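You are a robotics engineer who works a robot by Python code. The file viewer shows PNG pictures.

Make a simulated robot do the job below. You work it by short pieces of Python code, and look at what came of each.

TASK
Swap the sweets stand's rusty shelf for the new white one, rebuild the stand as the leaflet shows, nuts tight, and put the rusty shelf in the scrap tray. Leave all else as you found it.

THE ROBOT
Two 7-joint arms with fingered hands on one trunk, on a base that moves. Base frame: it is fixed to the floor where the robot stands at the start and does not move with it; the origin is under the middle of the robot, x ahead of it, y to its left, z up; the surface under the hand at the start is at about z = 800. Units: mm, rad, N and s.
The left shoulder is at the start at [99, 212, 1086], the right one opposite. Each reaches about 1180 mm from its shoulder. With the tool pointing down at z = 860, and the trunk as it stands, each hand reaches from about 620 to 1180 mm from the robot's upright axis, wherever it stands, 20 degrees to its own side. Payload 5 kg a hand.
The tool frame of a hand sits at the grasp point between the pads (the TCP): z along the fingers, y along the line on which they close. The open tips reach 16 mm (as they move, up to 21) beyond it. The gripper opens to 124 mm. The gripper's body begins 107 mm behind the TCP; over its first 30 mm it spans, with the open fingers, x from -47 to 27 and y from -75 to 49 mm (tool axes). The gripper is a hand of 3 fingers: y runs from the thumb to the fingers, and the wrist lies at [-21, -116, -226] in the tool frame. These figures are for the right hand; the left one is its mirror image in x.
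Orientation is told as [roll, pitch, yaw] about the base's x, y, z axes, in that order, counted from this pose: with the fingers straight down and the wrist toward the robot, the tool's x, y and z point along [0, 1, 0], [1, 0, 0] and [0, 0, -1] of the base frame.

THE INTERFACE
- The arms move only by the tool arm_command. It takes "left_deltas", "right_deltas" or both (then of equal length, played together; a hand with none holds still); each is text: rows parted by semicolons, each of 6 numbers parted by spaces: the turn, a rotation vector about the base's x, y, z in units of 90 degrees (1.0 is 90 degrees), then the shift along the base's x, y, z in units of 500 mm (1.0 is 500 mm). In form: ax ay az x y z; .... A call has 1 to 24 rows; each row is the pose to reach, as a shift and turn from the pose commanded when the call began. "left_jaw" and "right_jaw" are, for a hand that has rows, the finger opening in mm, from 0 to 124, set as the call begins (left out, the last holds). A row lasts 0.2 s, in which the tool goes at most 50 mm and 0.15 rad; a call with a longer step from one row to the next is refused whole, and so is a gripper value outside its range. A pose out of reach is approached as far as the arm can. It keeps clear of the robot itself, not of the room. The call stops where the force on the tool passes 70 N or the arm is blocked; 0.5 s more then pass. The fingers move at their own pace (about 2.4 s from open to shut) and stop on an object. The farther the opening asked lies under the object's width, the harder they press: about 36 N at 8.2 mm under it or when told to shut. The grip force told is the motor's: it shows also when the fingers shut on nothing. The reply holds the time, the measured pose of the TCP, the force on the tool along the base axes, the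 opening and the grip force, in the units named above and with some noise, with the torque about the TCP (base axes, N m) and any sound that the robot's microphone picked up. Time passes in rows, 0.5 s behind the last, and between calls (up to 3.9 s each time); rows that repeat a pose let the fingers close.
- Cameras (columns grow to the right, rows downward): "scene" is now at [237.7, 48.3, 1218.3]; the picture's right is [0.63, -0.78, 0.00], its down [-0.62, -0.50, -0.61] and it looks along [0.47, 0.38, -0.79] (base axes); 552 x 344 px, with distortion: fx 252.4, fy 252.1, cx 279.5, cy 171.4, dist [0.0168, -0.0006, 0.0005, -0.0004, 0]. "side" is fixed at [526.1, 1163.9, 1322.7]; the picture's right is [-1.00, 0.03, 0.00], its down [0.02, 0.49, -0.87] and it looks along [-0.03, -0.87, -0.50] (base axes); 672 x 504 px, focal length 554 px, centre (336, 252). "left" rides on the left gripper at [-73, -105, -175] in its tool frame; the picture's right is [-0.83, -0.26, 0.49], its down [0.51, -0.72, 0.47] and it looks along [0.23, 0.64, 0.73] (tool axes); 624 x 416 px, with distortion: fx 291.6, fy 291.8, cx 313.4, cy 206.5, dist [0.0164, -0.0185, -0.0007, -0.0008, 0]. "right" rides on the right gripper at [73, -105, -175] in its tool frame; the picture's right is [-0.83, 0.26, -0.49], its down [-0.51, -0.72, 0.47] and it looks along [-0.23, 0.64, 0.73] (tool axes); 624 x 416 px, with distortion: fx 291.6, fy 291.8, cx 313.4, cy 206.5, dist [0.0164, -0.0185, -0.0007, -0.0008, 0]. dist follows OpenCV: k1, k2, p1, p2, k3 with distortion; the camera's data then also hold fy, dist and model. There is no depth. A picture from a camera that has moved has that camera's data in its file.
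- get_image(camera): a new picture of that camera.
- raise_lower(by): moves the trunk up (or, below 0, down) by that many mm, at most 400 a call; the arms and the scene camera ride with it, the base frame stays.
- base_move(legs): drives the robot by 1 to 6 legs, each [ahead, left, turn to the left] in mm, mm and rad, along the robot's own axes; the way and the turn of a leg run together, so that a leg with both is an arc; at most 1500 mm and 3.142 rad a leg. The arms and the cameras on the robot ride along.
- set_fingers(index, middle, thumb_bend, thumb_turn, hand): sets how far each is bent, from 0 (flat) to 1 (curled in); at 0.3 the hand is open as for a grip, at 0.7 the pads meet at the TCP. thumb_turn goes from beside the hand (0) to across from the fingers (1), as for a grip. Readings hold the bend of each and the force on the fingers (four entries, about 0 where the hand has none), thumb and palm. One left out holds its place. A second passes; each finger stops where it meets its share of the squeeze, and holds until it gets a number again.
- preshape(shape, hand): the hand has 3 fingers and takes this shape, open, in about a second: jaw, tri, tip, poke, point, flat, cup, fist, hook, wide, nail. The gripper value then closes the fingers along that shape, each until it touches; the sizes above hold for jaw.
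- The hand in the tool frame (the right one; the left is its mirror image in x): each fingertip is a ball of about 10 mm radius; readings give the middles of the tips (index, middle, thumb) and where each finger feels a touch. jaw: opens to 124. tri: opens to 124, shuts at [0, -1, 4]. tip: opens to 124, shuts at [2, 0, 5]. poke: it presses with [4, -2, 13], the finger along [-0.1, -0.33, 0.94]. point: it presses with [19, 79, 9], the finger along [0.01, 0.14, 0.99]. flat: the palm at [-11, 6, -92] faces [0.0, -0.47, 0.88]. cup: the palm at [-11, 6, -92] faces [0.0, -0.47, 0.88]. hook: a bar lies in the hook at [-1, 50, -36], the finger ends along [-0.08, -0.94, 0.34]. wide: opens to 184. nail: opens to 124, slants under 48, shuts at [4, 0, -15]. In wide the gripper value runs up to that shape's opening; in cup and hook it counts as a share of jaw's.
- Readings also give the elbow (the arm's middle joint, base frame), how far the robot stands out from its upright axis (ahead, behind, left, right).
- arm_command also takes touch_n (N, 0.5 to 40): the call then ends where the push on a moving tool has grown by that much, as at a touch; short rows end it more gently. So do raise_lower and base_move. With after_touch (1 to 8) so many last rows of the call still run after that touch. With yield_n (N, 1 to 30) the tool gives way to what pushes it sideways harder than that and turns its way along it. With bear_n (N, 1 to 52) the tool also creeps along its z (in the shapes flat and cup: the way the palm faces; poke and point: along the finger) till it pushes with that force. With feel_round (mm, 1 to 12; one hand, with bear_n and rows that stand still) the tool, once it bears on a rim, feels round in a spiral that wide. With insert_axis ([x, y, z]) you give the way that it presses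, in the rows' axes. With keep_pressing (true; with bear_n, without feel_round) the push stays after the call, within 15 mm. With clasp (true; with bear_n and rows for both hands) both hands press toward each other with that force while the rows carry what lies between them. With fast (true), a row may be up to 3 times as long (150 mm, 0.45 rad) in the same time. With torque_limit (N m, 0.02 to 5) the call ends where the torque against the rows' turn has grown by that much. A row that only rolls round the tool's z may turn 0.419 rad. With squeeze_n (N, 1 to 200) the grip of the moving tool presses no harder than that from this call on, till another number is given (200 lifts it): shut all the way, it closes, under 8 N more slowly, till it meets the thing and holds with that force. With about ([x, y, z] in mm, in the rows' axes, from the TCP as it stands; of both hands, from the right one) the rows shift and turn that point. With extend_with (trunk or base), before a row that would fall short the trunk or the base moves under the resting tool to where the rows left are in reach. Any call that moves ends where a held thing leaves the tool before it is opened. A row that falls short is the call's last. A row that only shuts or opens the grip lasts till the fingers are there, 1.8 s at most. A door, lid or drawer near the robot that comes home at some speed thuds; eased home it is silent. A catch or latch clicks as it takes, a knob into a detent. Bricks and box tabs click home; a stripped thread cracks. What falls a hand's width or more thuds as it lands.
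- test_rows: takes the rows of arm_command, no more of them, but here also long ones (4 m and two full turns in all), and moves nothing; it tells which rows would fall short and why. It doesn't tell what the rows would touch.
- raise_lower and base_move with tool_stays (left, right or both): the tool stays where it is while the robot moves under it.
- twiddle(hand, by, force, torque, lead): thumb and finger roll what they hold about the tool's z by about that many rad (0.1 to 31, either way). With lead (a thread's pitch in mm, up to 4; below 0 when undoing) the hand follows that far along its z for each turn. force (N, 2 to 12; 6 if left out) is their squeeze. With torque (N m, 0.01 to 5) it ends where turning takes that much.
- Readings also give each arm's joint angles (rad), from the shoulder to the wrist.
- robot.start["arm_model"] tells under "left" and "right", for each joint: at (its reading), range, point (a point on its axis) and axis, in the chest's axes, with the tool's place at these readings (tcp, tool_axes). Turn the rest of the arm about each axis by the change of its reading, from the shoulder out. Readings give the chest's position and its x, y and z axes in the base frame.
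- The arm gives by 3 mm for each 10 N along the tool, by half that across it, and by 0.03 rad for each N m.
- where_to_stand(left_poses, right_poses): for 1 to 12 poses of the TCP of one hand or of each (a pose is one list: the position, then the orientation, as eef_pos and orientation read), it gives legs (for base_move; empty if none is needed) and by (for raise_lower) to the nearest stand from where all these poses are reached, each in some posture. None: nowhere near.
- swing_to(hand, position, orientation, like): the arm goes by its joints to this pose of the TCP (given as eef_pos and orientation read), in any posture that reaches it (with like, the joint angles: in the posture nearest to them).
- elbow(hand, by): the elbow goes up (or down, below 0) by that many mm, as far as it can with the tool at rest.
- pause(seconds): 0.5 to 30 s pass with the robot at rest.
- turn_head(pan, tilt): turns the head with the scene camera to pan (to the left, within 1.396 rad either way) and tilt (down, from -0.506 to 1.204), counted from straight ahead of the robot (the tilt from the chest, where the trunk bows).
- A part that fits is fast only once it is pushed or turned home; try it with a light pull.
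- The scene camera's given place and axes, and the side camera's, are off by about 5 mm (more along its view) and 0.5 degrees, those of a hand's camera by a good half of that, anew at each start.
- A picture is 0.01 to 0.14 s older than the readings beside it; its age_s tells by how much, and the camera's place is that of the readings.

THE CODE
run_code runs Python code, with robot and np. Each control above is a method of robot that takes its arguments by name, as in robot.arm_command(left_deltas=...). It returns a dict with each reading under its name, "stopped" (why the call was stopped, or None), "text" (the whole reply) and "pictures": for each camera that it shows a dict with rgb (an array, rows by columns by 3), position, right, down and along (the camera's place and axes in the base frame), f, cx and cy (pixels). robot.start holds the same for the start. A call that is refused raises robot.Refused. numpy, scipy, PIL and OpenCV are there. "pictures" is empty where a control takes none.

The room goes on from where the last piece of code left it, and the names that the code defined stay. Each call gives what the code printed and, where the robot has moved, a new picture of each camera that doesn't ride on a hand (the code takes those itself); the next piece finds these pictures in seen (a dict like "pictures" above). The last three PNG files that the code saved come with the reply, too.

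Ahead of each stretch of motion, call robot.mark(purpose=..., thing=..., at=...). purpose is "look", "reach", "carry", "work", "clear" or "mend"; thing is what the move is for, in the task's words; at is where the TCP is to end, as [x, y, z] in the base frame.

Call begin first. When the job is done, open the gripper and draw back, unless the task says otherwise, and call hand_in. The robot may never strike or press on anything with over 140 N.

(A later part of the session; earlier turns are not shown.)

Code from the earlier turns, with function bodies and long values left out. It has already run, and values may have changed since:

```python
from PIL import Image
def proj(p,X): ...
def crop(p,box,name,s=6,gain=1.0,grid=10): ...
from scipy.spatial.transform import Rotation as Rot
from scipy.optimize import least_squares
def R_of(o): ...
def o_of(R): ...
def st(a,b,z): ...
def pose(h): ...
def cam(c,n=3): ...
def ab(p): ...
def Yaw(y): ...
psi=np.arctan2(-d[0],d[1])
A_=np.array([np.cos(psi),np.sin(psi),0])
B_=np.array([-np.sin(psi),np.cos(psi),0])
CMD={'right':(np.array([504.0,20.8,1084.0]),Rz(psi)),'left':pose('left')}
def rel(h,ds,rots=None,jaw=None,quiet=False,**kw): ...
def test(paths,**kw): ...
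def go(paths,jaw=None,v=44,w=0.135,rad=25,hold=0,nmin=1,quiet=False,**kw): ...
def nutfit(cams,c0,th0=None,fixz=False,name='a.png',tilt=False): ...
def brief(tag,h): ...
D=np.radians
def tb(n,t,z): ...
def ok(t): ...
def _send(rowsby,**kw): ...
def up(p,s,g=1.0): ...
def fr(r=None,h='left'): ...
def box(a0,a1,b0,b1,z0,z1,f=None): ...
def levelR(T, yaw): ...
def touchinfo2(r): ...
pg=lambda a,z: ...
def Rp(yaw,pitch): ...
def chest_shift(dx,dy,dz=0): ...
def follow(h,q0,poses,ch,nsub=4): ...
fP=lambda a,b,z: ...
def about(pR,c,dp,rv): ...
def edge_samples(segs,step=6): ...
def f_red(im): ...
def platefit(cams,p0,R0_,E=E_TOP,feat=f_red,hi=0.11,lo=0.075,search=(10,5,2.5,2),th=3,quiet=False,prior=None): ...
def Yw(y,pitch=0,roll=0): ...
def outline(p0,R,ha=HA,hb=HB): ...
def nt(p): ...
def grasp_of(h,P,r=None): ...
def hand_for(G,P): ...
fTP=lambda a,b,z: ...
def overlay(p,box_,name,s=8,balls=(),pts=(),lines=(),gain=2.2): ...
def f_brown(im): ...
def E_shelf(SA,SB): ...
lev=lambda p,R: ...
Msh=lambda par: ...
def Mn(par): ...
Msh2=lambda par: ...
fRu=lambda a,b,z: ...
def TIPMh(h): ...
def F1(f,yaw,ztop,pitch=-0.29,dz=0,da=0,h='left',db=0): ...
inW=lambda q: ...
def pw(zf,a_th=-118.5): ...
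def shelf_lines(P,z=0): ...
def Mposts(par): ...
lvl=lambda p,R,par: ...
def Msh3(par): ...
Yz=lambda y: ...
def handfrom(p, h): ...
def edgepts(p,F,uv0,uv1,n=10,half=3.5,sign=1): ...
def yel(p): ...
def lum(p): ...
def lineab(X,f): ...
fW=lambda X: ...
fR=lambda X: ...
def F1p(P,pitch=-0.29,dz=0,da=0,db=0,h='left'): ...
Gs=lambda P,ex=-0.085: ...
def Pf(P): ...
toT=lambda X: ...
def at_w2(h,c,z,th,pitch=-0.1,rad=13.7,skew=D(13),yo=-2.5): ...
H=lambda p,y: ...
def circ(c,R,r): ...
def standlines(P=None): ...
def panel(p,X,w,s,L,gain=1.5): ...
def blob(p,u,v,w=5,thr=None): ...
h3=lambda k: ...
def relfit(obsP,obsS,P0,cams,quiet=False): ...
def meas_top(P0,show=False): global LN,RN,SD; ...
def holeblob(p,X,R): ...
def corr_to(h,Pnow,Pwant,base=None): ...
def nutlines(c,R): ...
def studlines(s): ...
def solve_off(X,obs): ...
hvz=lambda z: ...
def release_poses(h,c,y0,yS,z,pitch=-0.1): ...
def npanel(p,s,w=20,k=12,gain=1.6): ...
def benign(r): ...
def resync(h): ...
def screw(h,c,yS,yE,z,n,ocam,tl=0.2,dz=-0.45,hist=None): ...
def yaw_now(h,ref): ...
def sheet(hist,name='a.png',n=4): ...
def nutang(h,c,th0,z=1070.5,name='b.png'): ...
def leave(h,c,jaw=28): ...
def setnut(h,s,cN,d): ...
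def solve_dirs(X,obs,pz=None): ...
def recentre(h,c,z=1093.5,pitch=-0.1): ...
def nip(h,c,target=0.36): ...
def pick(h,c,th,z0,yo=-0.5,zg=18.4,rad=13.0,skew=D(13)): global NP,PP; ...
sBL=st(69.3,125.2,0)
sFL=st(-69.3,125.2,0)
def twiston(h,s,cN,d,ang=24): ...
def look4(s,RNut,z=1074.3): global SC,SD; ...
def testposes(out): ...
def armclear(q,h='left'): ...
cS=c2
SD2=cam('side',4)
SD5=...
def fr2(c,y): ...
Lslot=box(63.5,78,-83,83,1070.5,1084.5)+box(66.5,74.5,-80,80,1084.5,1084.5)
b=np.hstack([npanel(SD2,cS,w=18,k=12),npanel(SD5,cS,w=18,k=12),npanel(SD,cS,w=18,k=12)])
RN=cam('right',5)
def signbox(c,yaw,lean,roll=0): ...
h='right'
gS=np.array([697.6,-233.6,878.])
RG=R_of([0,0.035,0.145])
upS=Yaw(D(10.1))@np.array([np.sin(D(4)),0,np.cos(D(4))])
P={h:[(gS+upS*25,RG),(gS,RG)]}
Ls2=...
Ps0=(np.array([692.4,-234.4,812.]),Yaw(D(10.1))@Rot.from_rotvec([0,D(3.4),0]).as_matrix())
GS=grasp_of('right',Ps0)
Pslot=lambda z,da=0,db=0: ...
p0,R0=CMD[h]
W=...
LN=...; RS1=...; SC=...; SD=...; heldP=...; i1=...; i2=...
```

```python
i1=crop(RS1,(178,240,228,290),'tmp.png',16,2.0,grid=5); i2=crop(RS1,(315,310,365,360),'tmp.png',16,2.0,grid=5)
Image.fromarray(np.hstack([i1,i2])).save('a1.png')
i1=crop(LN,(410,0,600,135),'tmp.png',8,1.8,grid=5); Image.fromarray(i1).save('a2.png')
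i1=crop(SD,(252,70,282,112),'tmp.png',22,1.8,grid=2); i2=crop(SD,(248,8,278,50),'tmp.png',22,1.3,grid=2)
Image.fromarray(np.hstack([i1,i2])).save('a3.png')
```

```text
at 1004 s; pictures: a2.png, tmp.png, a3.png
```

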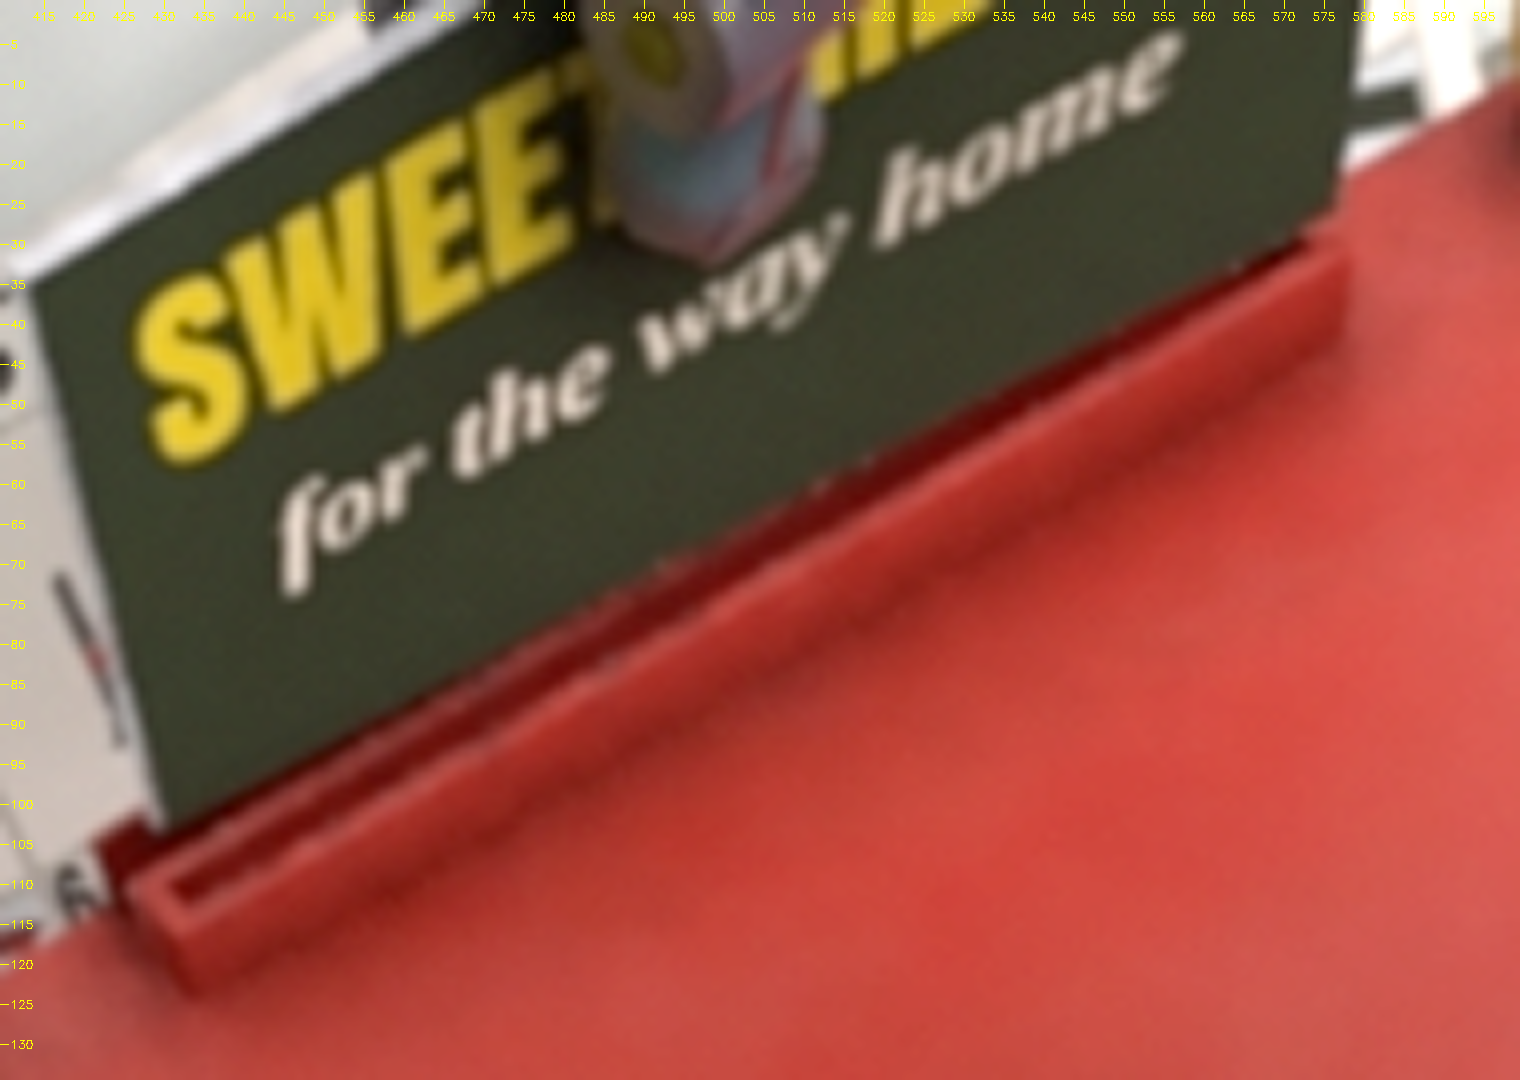

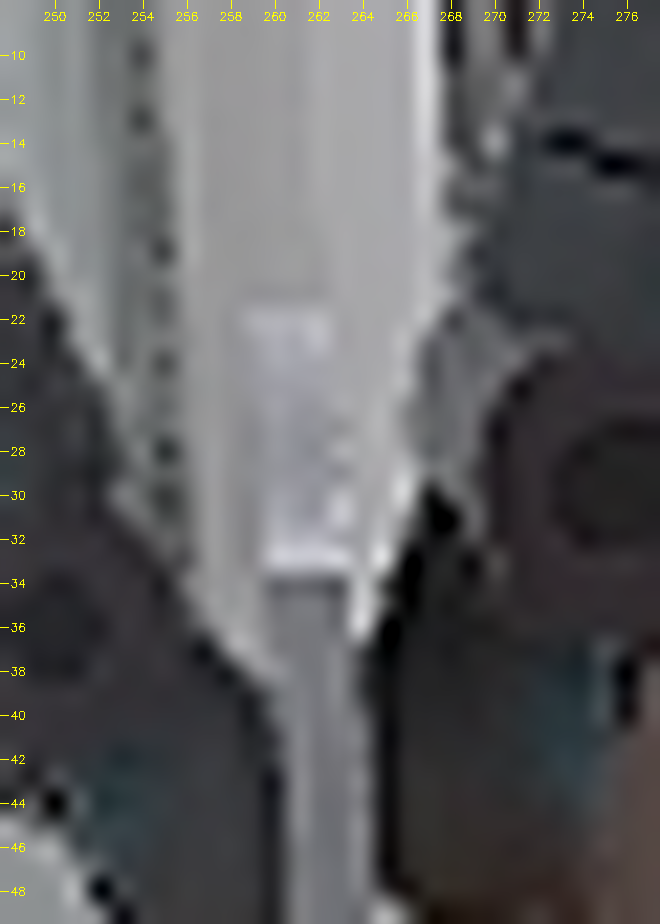

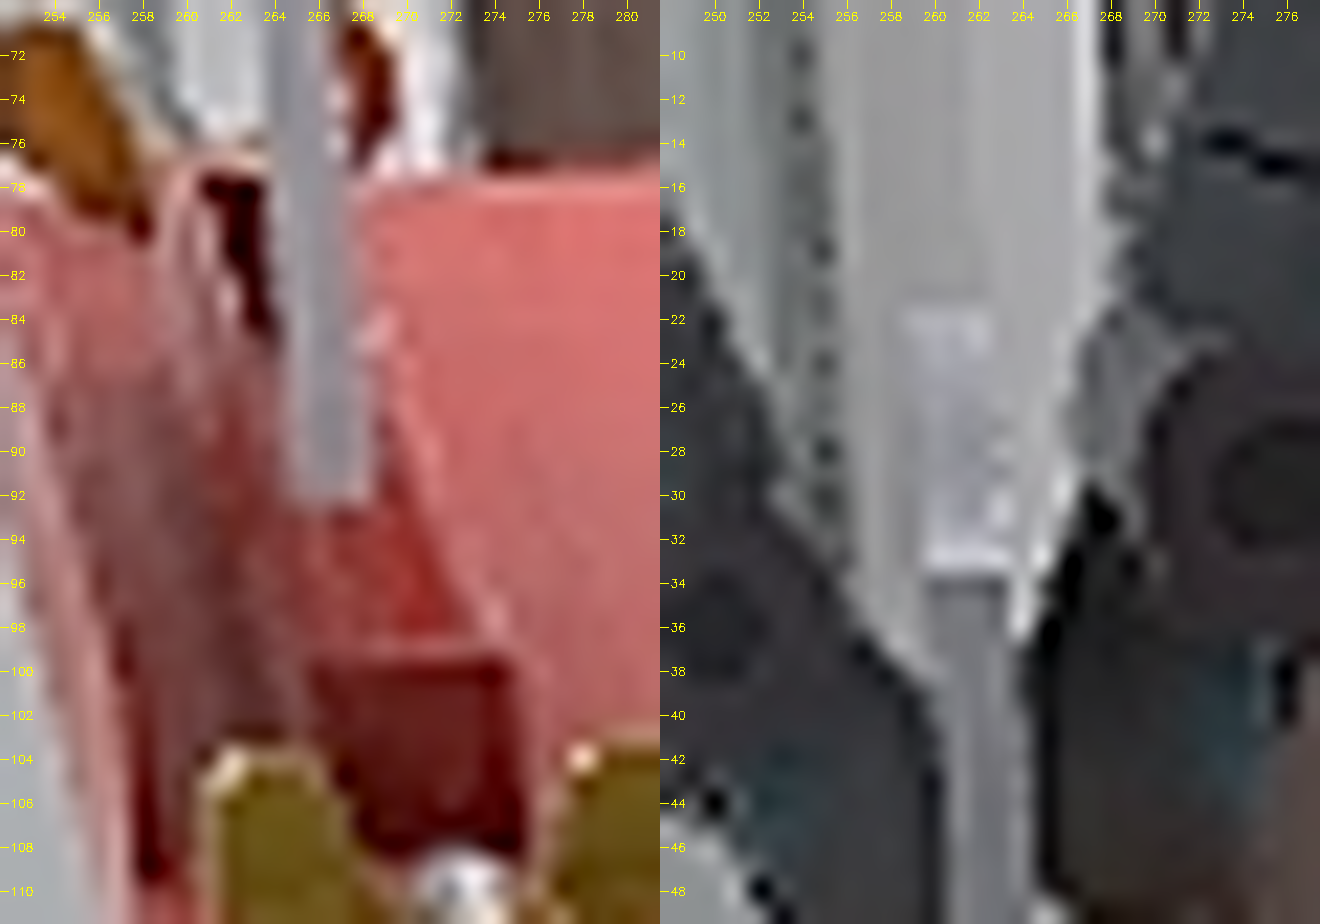

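View /workdir/runs/start0/a1.png

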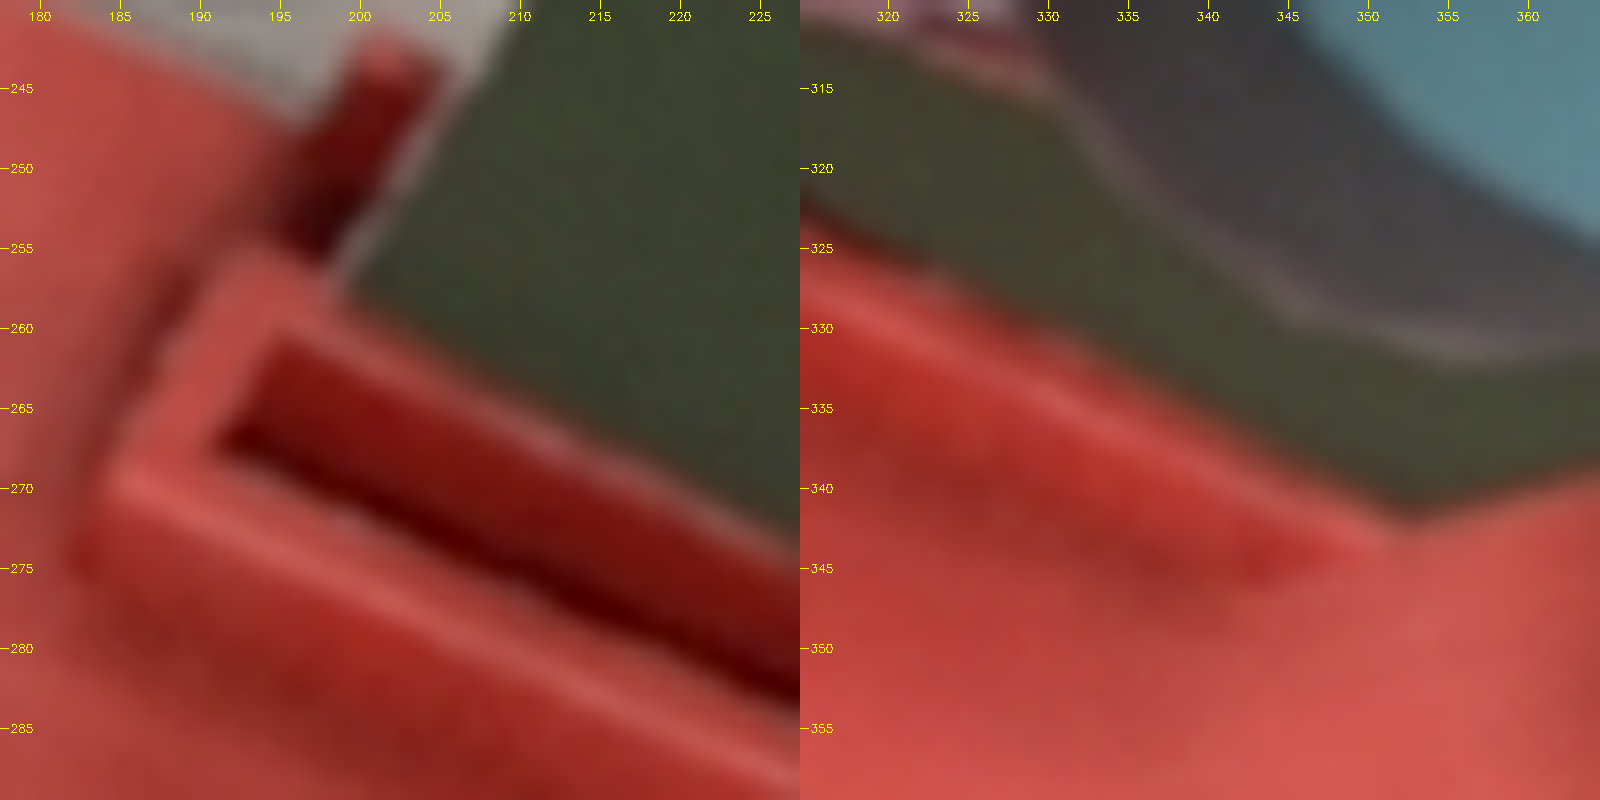

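```python
def jointfit(obs,cams,Pinit):
    def f(x,rep=False):
        wo,wi,Lo,Li,hs,W,H,T=x[:8]; cs=st(70.4+x[8],x[9],1070.5); Rs=Yaw(psi+x[10]/100)
        Ms=dict(iFL=[-wi,Li,hs],iBL=[wi,Li,hs],iFR=[-wi,-Li,hs],iBR=[wi,-Li,hs],oFL=[-wo,Lo,hs],oBL=[wo,Lo,hs],oFR=[-wo,-Lo,hs],oFL0=[-wo,Lo,0],oFR0=[-wo,-Lo,0])
        Mg=dict(BL=[-T,W,0],BLb=[T,W,0],BR=[-T,-W,0],TL=[-T,W,H],TLb=[T,W,H],TR=[-T,-W,H],TRb=[T,-W,H])
        pg=Pinit[0]+x[11:14]; Rg=Rot.from_rotvec(x[14:17]/100).as_matrix()@Pinit[1]; res=[]
        for ci,nm,u,v,sg in obs:
            X=cs+Rs@np.array(Ms[nm]) if nm in Ms else pg+Rg@np.array(Mg[nm])
            res+=list((proj(cams[ci],X)[0]+x[17+2*ci:19+2*ci]-[u,v])/sg)
        res+=list((x[:8]-[7.2,4,84,81,14.5,79,88,3])/[1,.7,3,3,1.5,2,4,.3])+list(x[8:11]/[2,2,1.])+list(x[17:]/1.2)
        if rep: return cs,Rs,pg,Rg
        return np.array(res)
    x0=np.r_[7.2,4,84,81,14.5,79,88,3,np.zeros(9+2*len(cams))]
    s=least_squares(f,x0,loss='soft_l1'); cs,Rs,pg,Rg=f(s.x,True); sd=np.sqrt(np.diag(np.linalg.inv(s.jac.T@s.jac)))
    print('dims',s.x[:8].round(1),'slot',s.x[8:11].round(2),'cam',s.x[17:].round(1)); print('res',s.fun[:2*len(obs)].round(1))
    print('sign rel slot',(Rs.T@(pg-cs)).round(2),Rot.from_matrix(Rs.T@Rg).as_euler('xyz',degrees=True).round(2),'sd',sd[11:17].round(2))
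    return s.x,(cs,Rs),(pg,Rg)
obs=[(0,'iFL',190.6,268.0,.4),(0,'iBL',194.7,259.9,.4),(0,'oFL',183.7,270.0,.6),(0,'oBL',192.0,253.8,.7),(0,'oFR',351.5,343,1.),(0,'oFL0',181.5,275.5,1.),(0,'oFR0',343,347,1.2),
(0,'BL',198.5,258.2,.4),(0,'BR',352.8,342.3,.4),(0,'TL',231.8,205,.5),(0,'TLb',236,197.8,.5),
(1,'iFL',432.5,112.8,.5),(1,'iBL',430.0,109.0,.5),(1,'oFL',432.3,116.2,.6),(1,'oBL',425.5,110.,.7),(1,'oFR',579.,31.3,.6),(1,'iFR',573.8,30.2,.9),(1,'oFL0',434,124.5,.8),(1,'oFR0',577.5,39,1.),
(1,'BL',430.5,104.3,.5),(1,'BR',576.7,25.8,.5),(1,'TL',413.,35.2,.5),
(2,'oFL',275.,99.2,.35),(2,'oBL',265.2,99.6,.35),(2,'iBR',260.6,77.4,.35),(2,'iFR',264.5,77.3,.4),
(2,'BL',268.3,92.4,.3),(2,'BLb',264.6,92.5,.3),(2,'TL',263.4,33.5,.3),(2,'TLb',259.6,33.5,.3),(2,'TR',262.4,21.4,.4),(2,'TRb',258.8,21.4,.4),
(3,'TL',280.6,99.,.4),(3,'TR',346.,112.7,.4),(3,'BR',338.8,145.3,.5),(3,'BL',279.6,131.3,.6),(3,'oFL0',276.7,139.8,.6),(3,'oFR0',339.3,152.5,.6),(3,'oFL',276.7,135,.6),(3,'oFR',340.3,148.2,.6)]
xj,Psl,Psg=jointfit(obs,[RS1,LN,SD,SC],heldP())
```

```text
dims [ 7.7  3.8 84.7 81.1 14.8 80.1 90.2  3.1] slot [-1.12  1.39  0.66] cam [ 0.3  0.2  1.8 -0.7 -0.6 -0.4 -0.2 -0.6]
res [-0.3 -0.8  0.7 -0.   0.5 -0.1  1.8  0.6 -0.6  1.1 -0.3 -0.  -0.5 -0.7
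  0.1  0.5 -1.5 -0.6 -0.4 -0.1  0.4  0.6  0.7  0.4 -0.1  1.2 -1.3  0.3
  0.4 -0.7  0.6 -2.  -0.5  0.5 -0.1  0.1 -0.   3.  -0.2 -1.9  0.6  0.2
 -1.1 -0.1 -0.1  0.3  1.   0.6 -0.7 -0.5 -0.2 -0.7  0.1 -0.3 -0.1  0.1
  0.4  0.3 -0.2  0.9 -0.2 -0.6  0.3 -0.2 -0.1 -1.   1.  -0.1  0.5  0.5
 -0.1 -1.3 -0.5  0.3 -0.1  0.9 -0.6  0.6 -0.2  0.2]
sign rel slot [-0.13 -0.92 24.03] [ 0.89  1.03 -3.68] sd [0.88 0.67 0.7  0.28 0.39 0.27]
at 1004 s; pictures: none, as the robot has not moved
```

```python
GS=grasp_of('right',Psg)
Pw=lambda z:(Psl[0]+[0,0,z],Psl[1])
tgt=corr_to(h,Psg,Pw(17.6))
r=go({h:[tgt]},nmin=3,hold=1)
RS2=cam('right',5); SD=cam('side',5); SC=cam('scene',5); LN=cam('left',5)
def signL(P): return box(-3.1,3.1,-80.1,80.1,0,90.2,f=lambda a,b,z:P[0]+P[1]@np.array([a,b,z]))
fsl=lambda a,b,z:Psl[0]+Psl[1]@np.array([a,b,z])
Lslot=box(-7.7,7.7,-84.7,84.7,0,14.8,f=fsl)+box(-3.8,3.8,-81.1,81.1,14.8,14.8,f=fsl)[:1]
print(Psl[1].T@(heldP()[0]-Psl[0]),Rot.from_matrix(Psl[1].T@heldP()[1]).as_euler('xyz',degrees=True))
i1=crop(RS2,(178,235,228,285),'tmp.png',16,2.0,grid=5); i2=crop(RS2,(320,310,370,360),'tmp.png',16,2.0,grid=5)
i3=crop(LN,(415,85,465,135),'tmp.png',16,1.8,grid=5); i4=crop(LN,(545,5,595,55),'tmp.png',16,1.8,grid=5)
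i5=crop(SD,(252,70,282,112),'tmp.png',22,1.8,grid=2); i6=crop(SD,(248,14,278,56),'tmp.png',22,1.3,grid=2)
Image.fromarray(np.hstack([i1,i2])).save('a1.png');Image.fromarray(np.hstack([i3,i4])).save('a2.png');Image.fromarray(np.hstack([i5,i6])).save('a3.png')
```

```text
t 1004.7 stopped: None
right pos [609.6, 166.7, 1156.9] ori [-0.007, -0.021, 0.181] err [-0.4 -1.7 -0. ] [ 0.001  0.009 -0.003] F [0.3, 0.1, -1.0] M [0.0, -0.01, 0.01] w 1.7 gf 15.5 q [2.386, 0.154, -1.874, 1.693, 1.286, -1.194, 1.51]
[-0.17744616 -3.43681892 17.96162928] [-0.23022764 -0.08987987 -0.09162078]
at 1005 s; pictures: scene, side, a1.png, a2.png, a3.png
```

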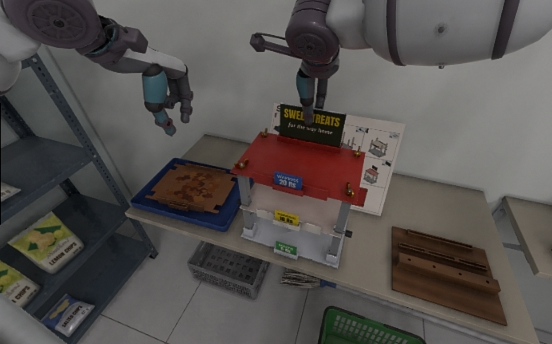

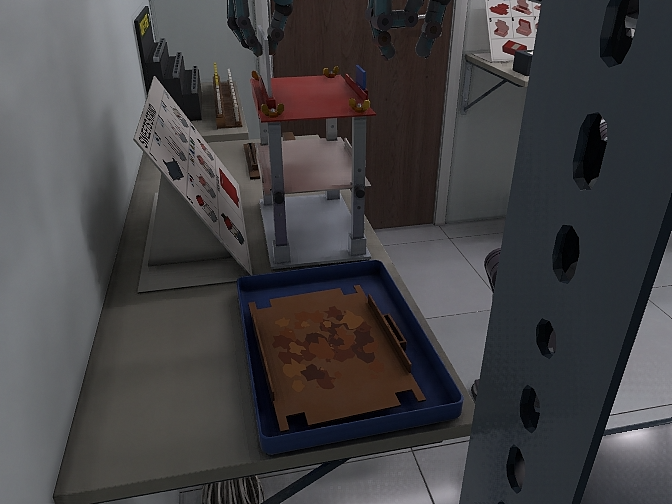

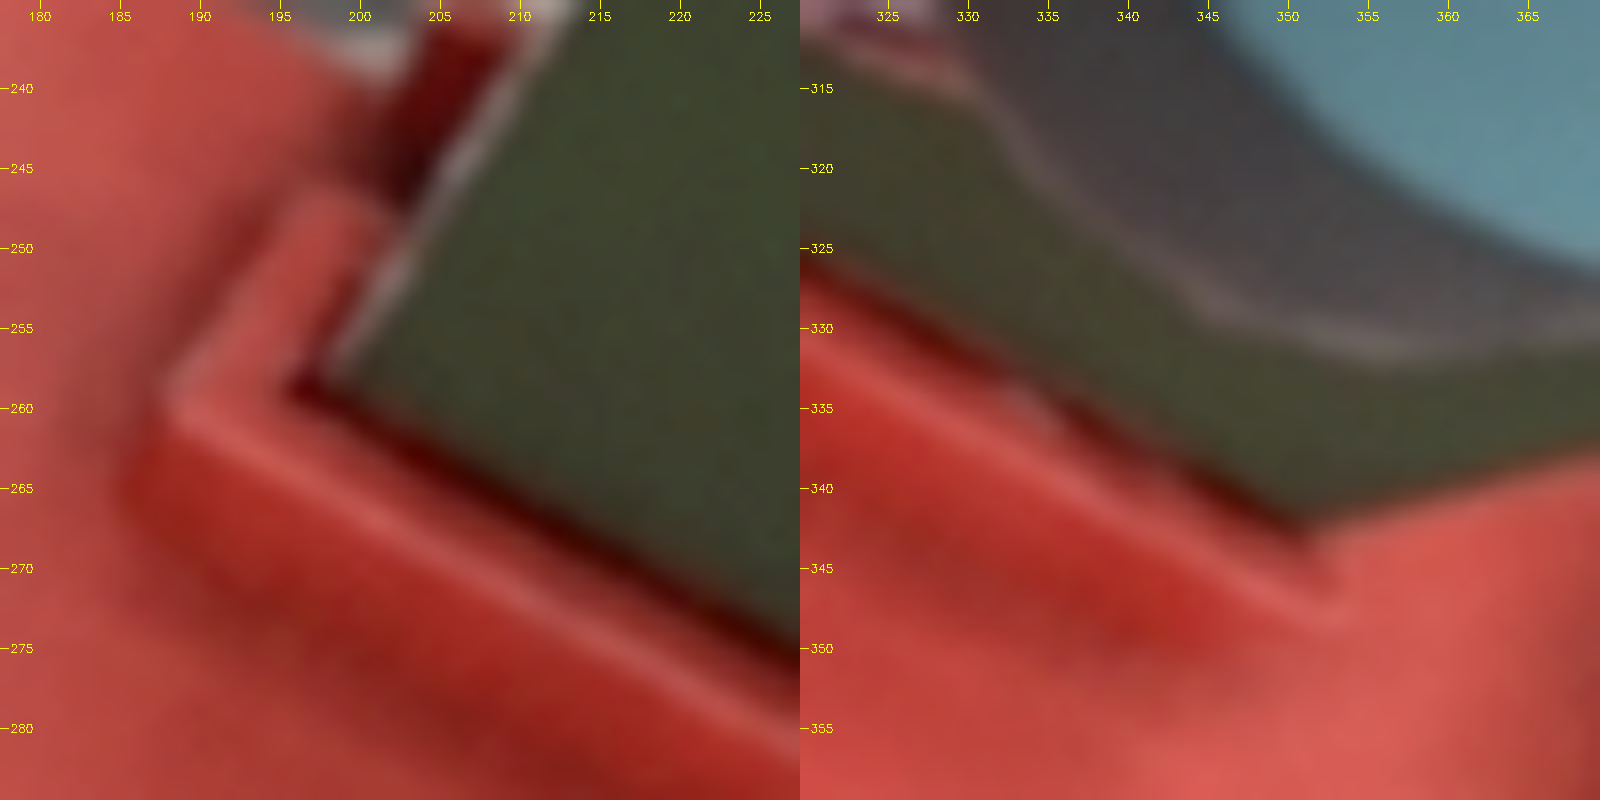

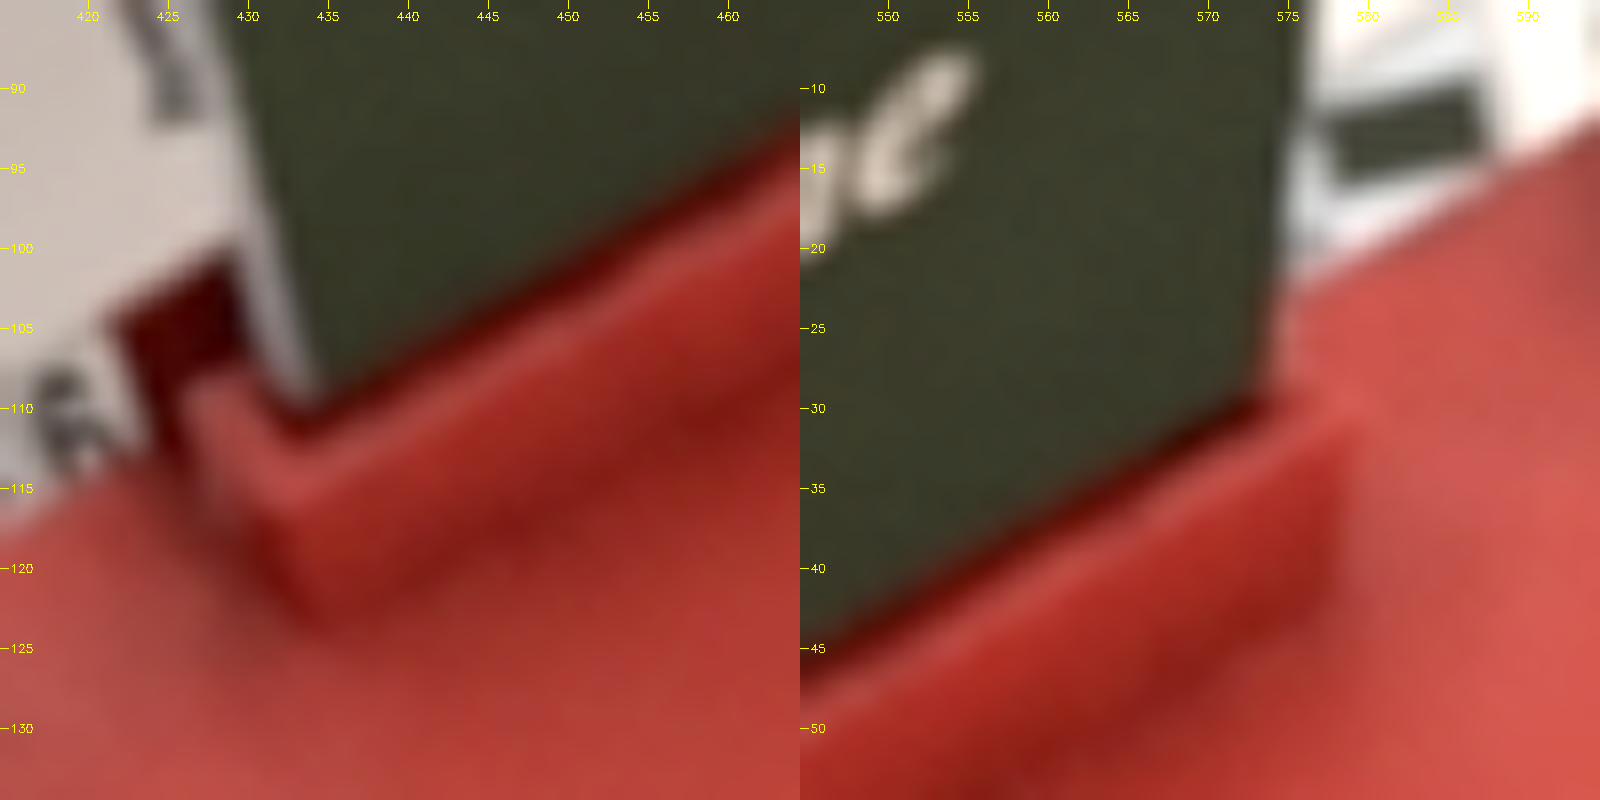

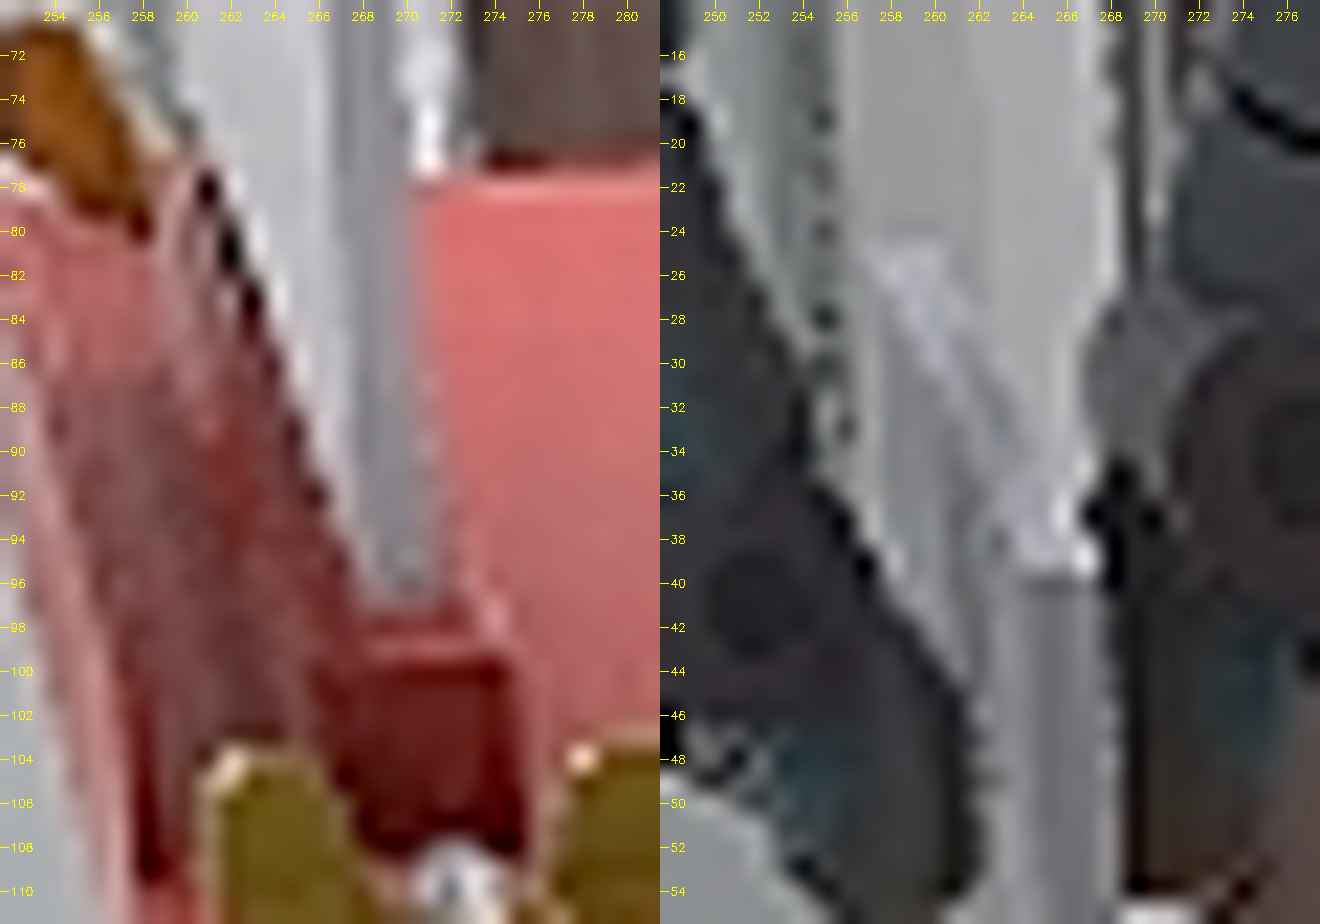

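```python
obs=[(0,'iFL',194.6,259.3,.4),(0,'oFL',187.5,260.5,.6),(0,'oBL',196.3,245.3,.7),(0,'oFR',354,349.5,.8),(0,'oFL0',184.5,266.5,1.),
(0,'BL',198.3,258.3,.4),(0,'BR',352.0,342.7,.4),(0,'TL',231.8,205,.6),(0,'TLb',236,197.8,.6),
(1,'iFL',432.8,112.8,.4),(1,'oFL',432.3,116.2,.6),(1,'oBL',425.5,109.5,.7),(1,'oFR',579.5,30.8,.6),(1,'iFR',574.3,30.,.6),(1,'oFL0',434.3,124.,.8),
(1,'BL',434.6,110.0,.4),(1,'BR',573.2,28.9,.4),
(2,'oFL',275.,99.2,.35),(2,'oBL',265.2,99.6,.35),(2,'iBR',260.6,77.4,.35),
(2,'BL',271.8,96.9,.3),(2,'BLb',268.,97.,.3),(2,'TL',267.3,39.6,.3),(2,'TLb',263.4,39.6,.3),(2,'TR',260.6,24.7,.5),(2,'TRb',257.2,24.7,.5)]
xj2,Psl2,Psg2=jointfit(obs,[RS2,LN,SD],heldP())
```

```text
dims [ 7.8  3.9 84.8 81.2 14.7 79.4 89.3  3. ] slot [-1.06  0.52  0.46] cam [ 0.5 -0.3  1.  -0.2 -0.5 -0.5]
res [-0.2 -0.8  0.5  0.2  2.7  0.4 -1.6  0.  -0.1  0.2  0.4  0.9 -1.2 -0.1
 -0.3 -0.7  0.3  0.1  0.4  0.4 -1.2  0.3  0.4 -0.1  1.1 -1.4 -0.5  1.
 -0.5  0.6 -0.9 -0.   0.4 -0.7 -0.2  0.   0.6  0.3 -0.5 -0.8 -0.4 -0.2
 -0.   0.2  0.4 -0.3  0.4  0.3 -0.2  0.2 -0.2  0.5]
sign rel slot [-0.5  -0.72 17.48] [-0.2   0.77 -0.27] sd [0.97 0.68 0.86 0.37 0.43 0.29]
at 1005 s; pictures: none, as the robot has not moved
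```

```python
d0=0.35*A_+0.6*B_
z_before=pose(h)[0][2]
r=rel(h,[list(d0*min(1,k/1.5)+[0,0,-k]) for k in (1.0,2.5,4.5,7,10,13,15.5,17.5,19,20.5)],touch_n=2.5)
print('went down',z_before-pose(h)[0][2], r['right_finger forces'])
if r['stopped']: resync(h)
RS3=cam('right',4); SD=cam('side',4); SC=cam('scene',4); LN=cam('left',4)
i1=crop(RS3,(170,185,380,365),'tmp.png',4,1.8); i2=crop(LN,(400,0,610,180),'tmp.png',4,1.8)
Image.fromarray(np.hstack([i1,i2])).save('a1.png')
Image.fromarray(panel(SD,st(70,0,1115),45,8,signL(Pw(0)),gain=1.6)).save('a2.png')
```

```text
t 1006.0 stopped: stopped in row 4 (right hand): the force on the tool changed by as much as was asked; the commanded pose now lies on the row's line, as far along as the tool got
right pos [611.2, 169.0, 1154.7] ori [-0.003, -0.017, 0.181] err [-0.  -0.1 -0. ] [0. 0. 0.] F [-0.1, -0.4, -0.1] M [0.02, 0.02, 0.01] w 1.8 gf 16.1 q [2.379, 0.152, -1.873, 1.688, 1.283, -1.194, 1.508]
went down 2.2000000000000455 [9.1, 6.4, 0.0, 0.1, 15.6, 0.1]
at 1006 s; pictures: scene, side, a1.png, tmp.png, a2.png
```

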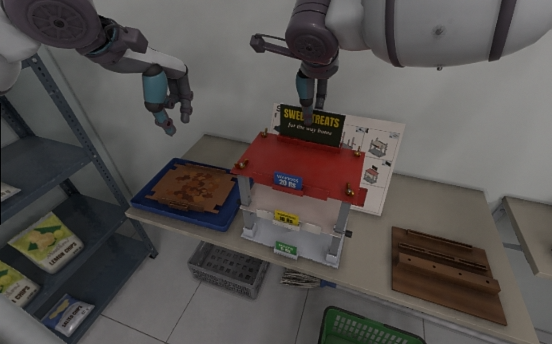

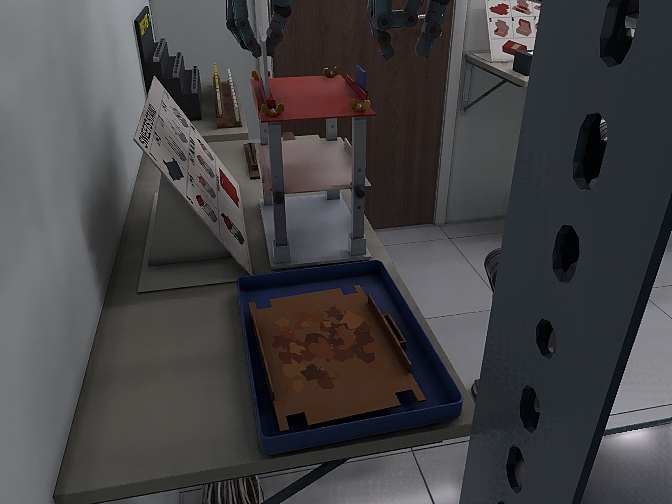

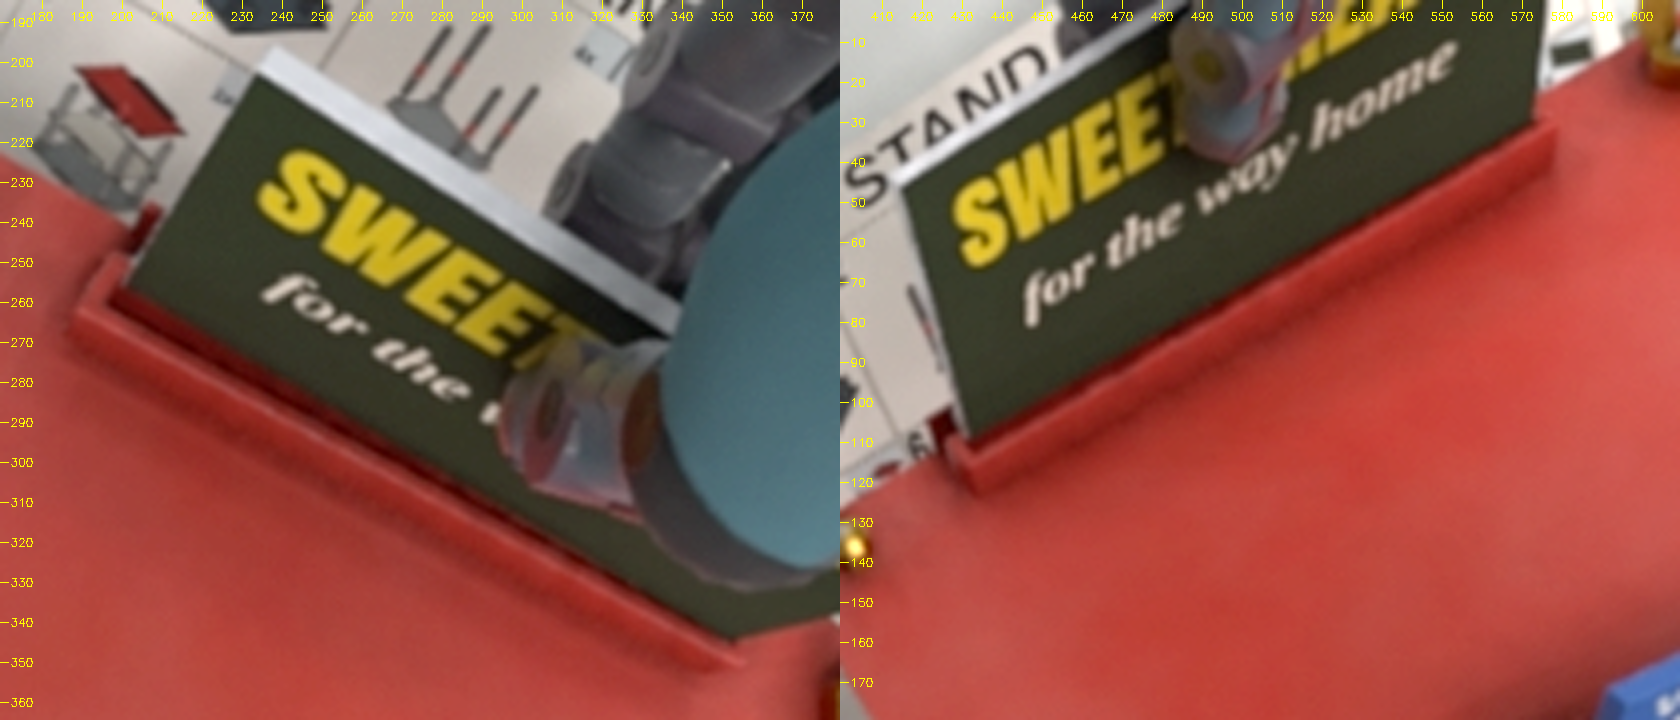

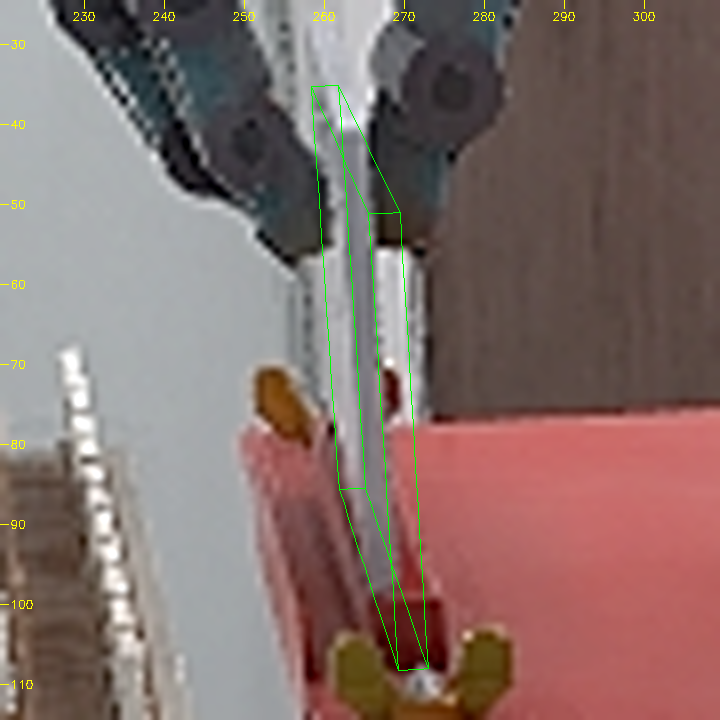

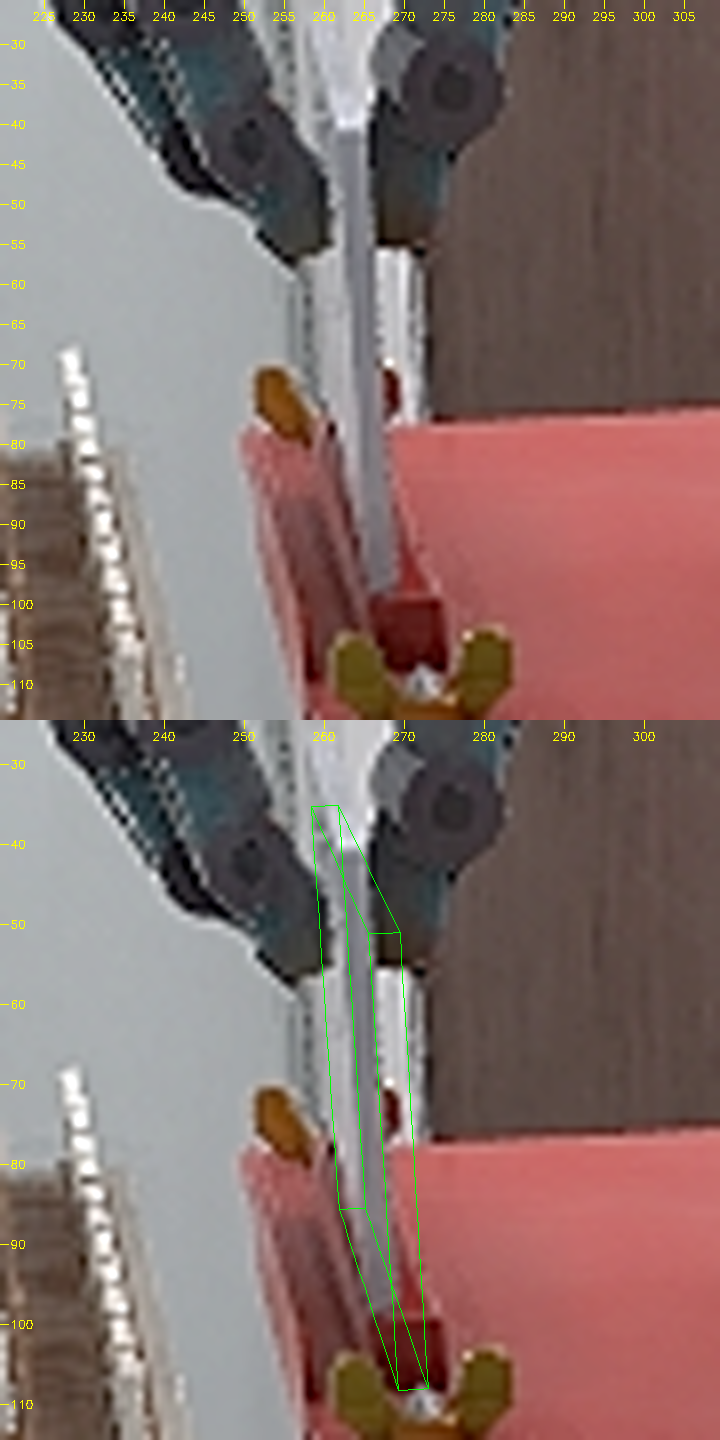

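```python
def views(RSx):
    i1=crop(RSx,(178,235,228,285),'tmp.png',16,2.0,grid=5); i2=crop(RSx,(320,310,370,360),'tmp.png',16,2.0,grid=5)
    i3=crop(LN,(415,85,465,135),'tmp.png',16,1.8,grid=5); i4=crop(LN,(545,5,595,55),'tmp.png',16,1.8,grid=5)
    i5=crop(SD,(252,70,282,112),'tmp.png',22,1.8,grid=2); i6=crop(SD,(248,14,278,56),'tmp.png',22,1.3,grid=2); i7=crop(RSx,(220,185,250,227),'tmp.png',22,1.3,grid=2)
    Image.fromarray(np.hstack([i1,i2])).save('a1.png');Image.fromarray(np.hstack([i3,i4])).save('a2.png');Image.fromarray(np.hstack([i5,i6,i7])).save('a3.png')
views(RS3)
```

```text
at 1006 s; pictures: a1.png, a2.png, a3.png
```

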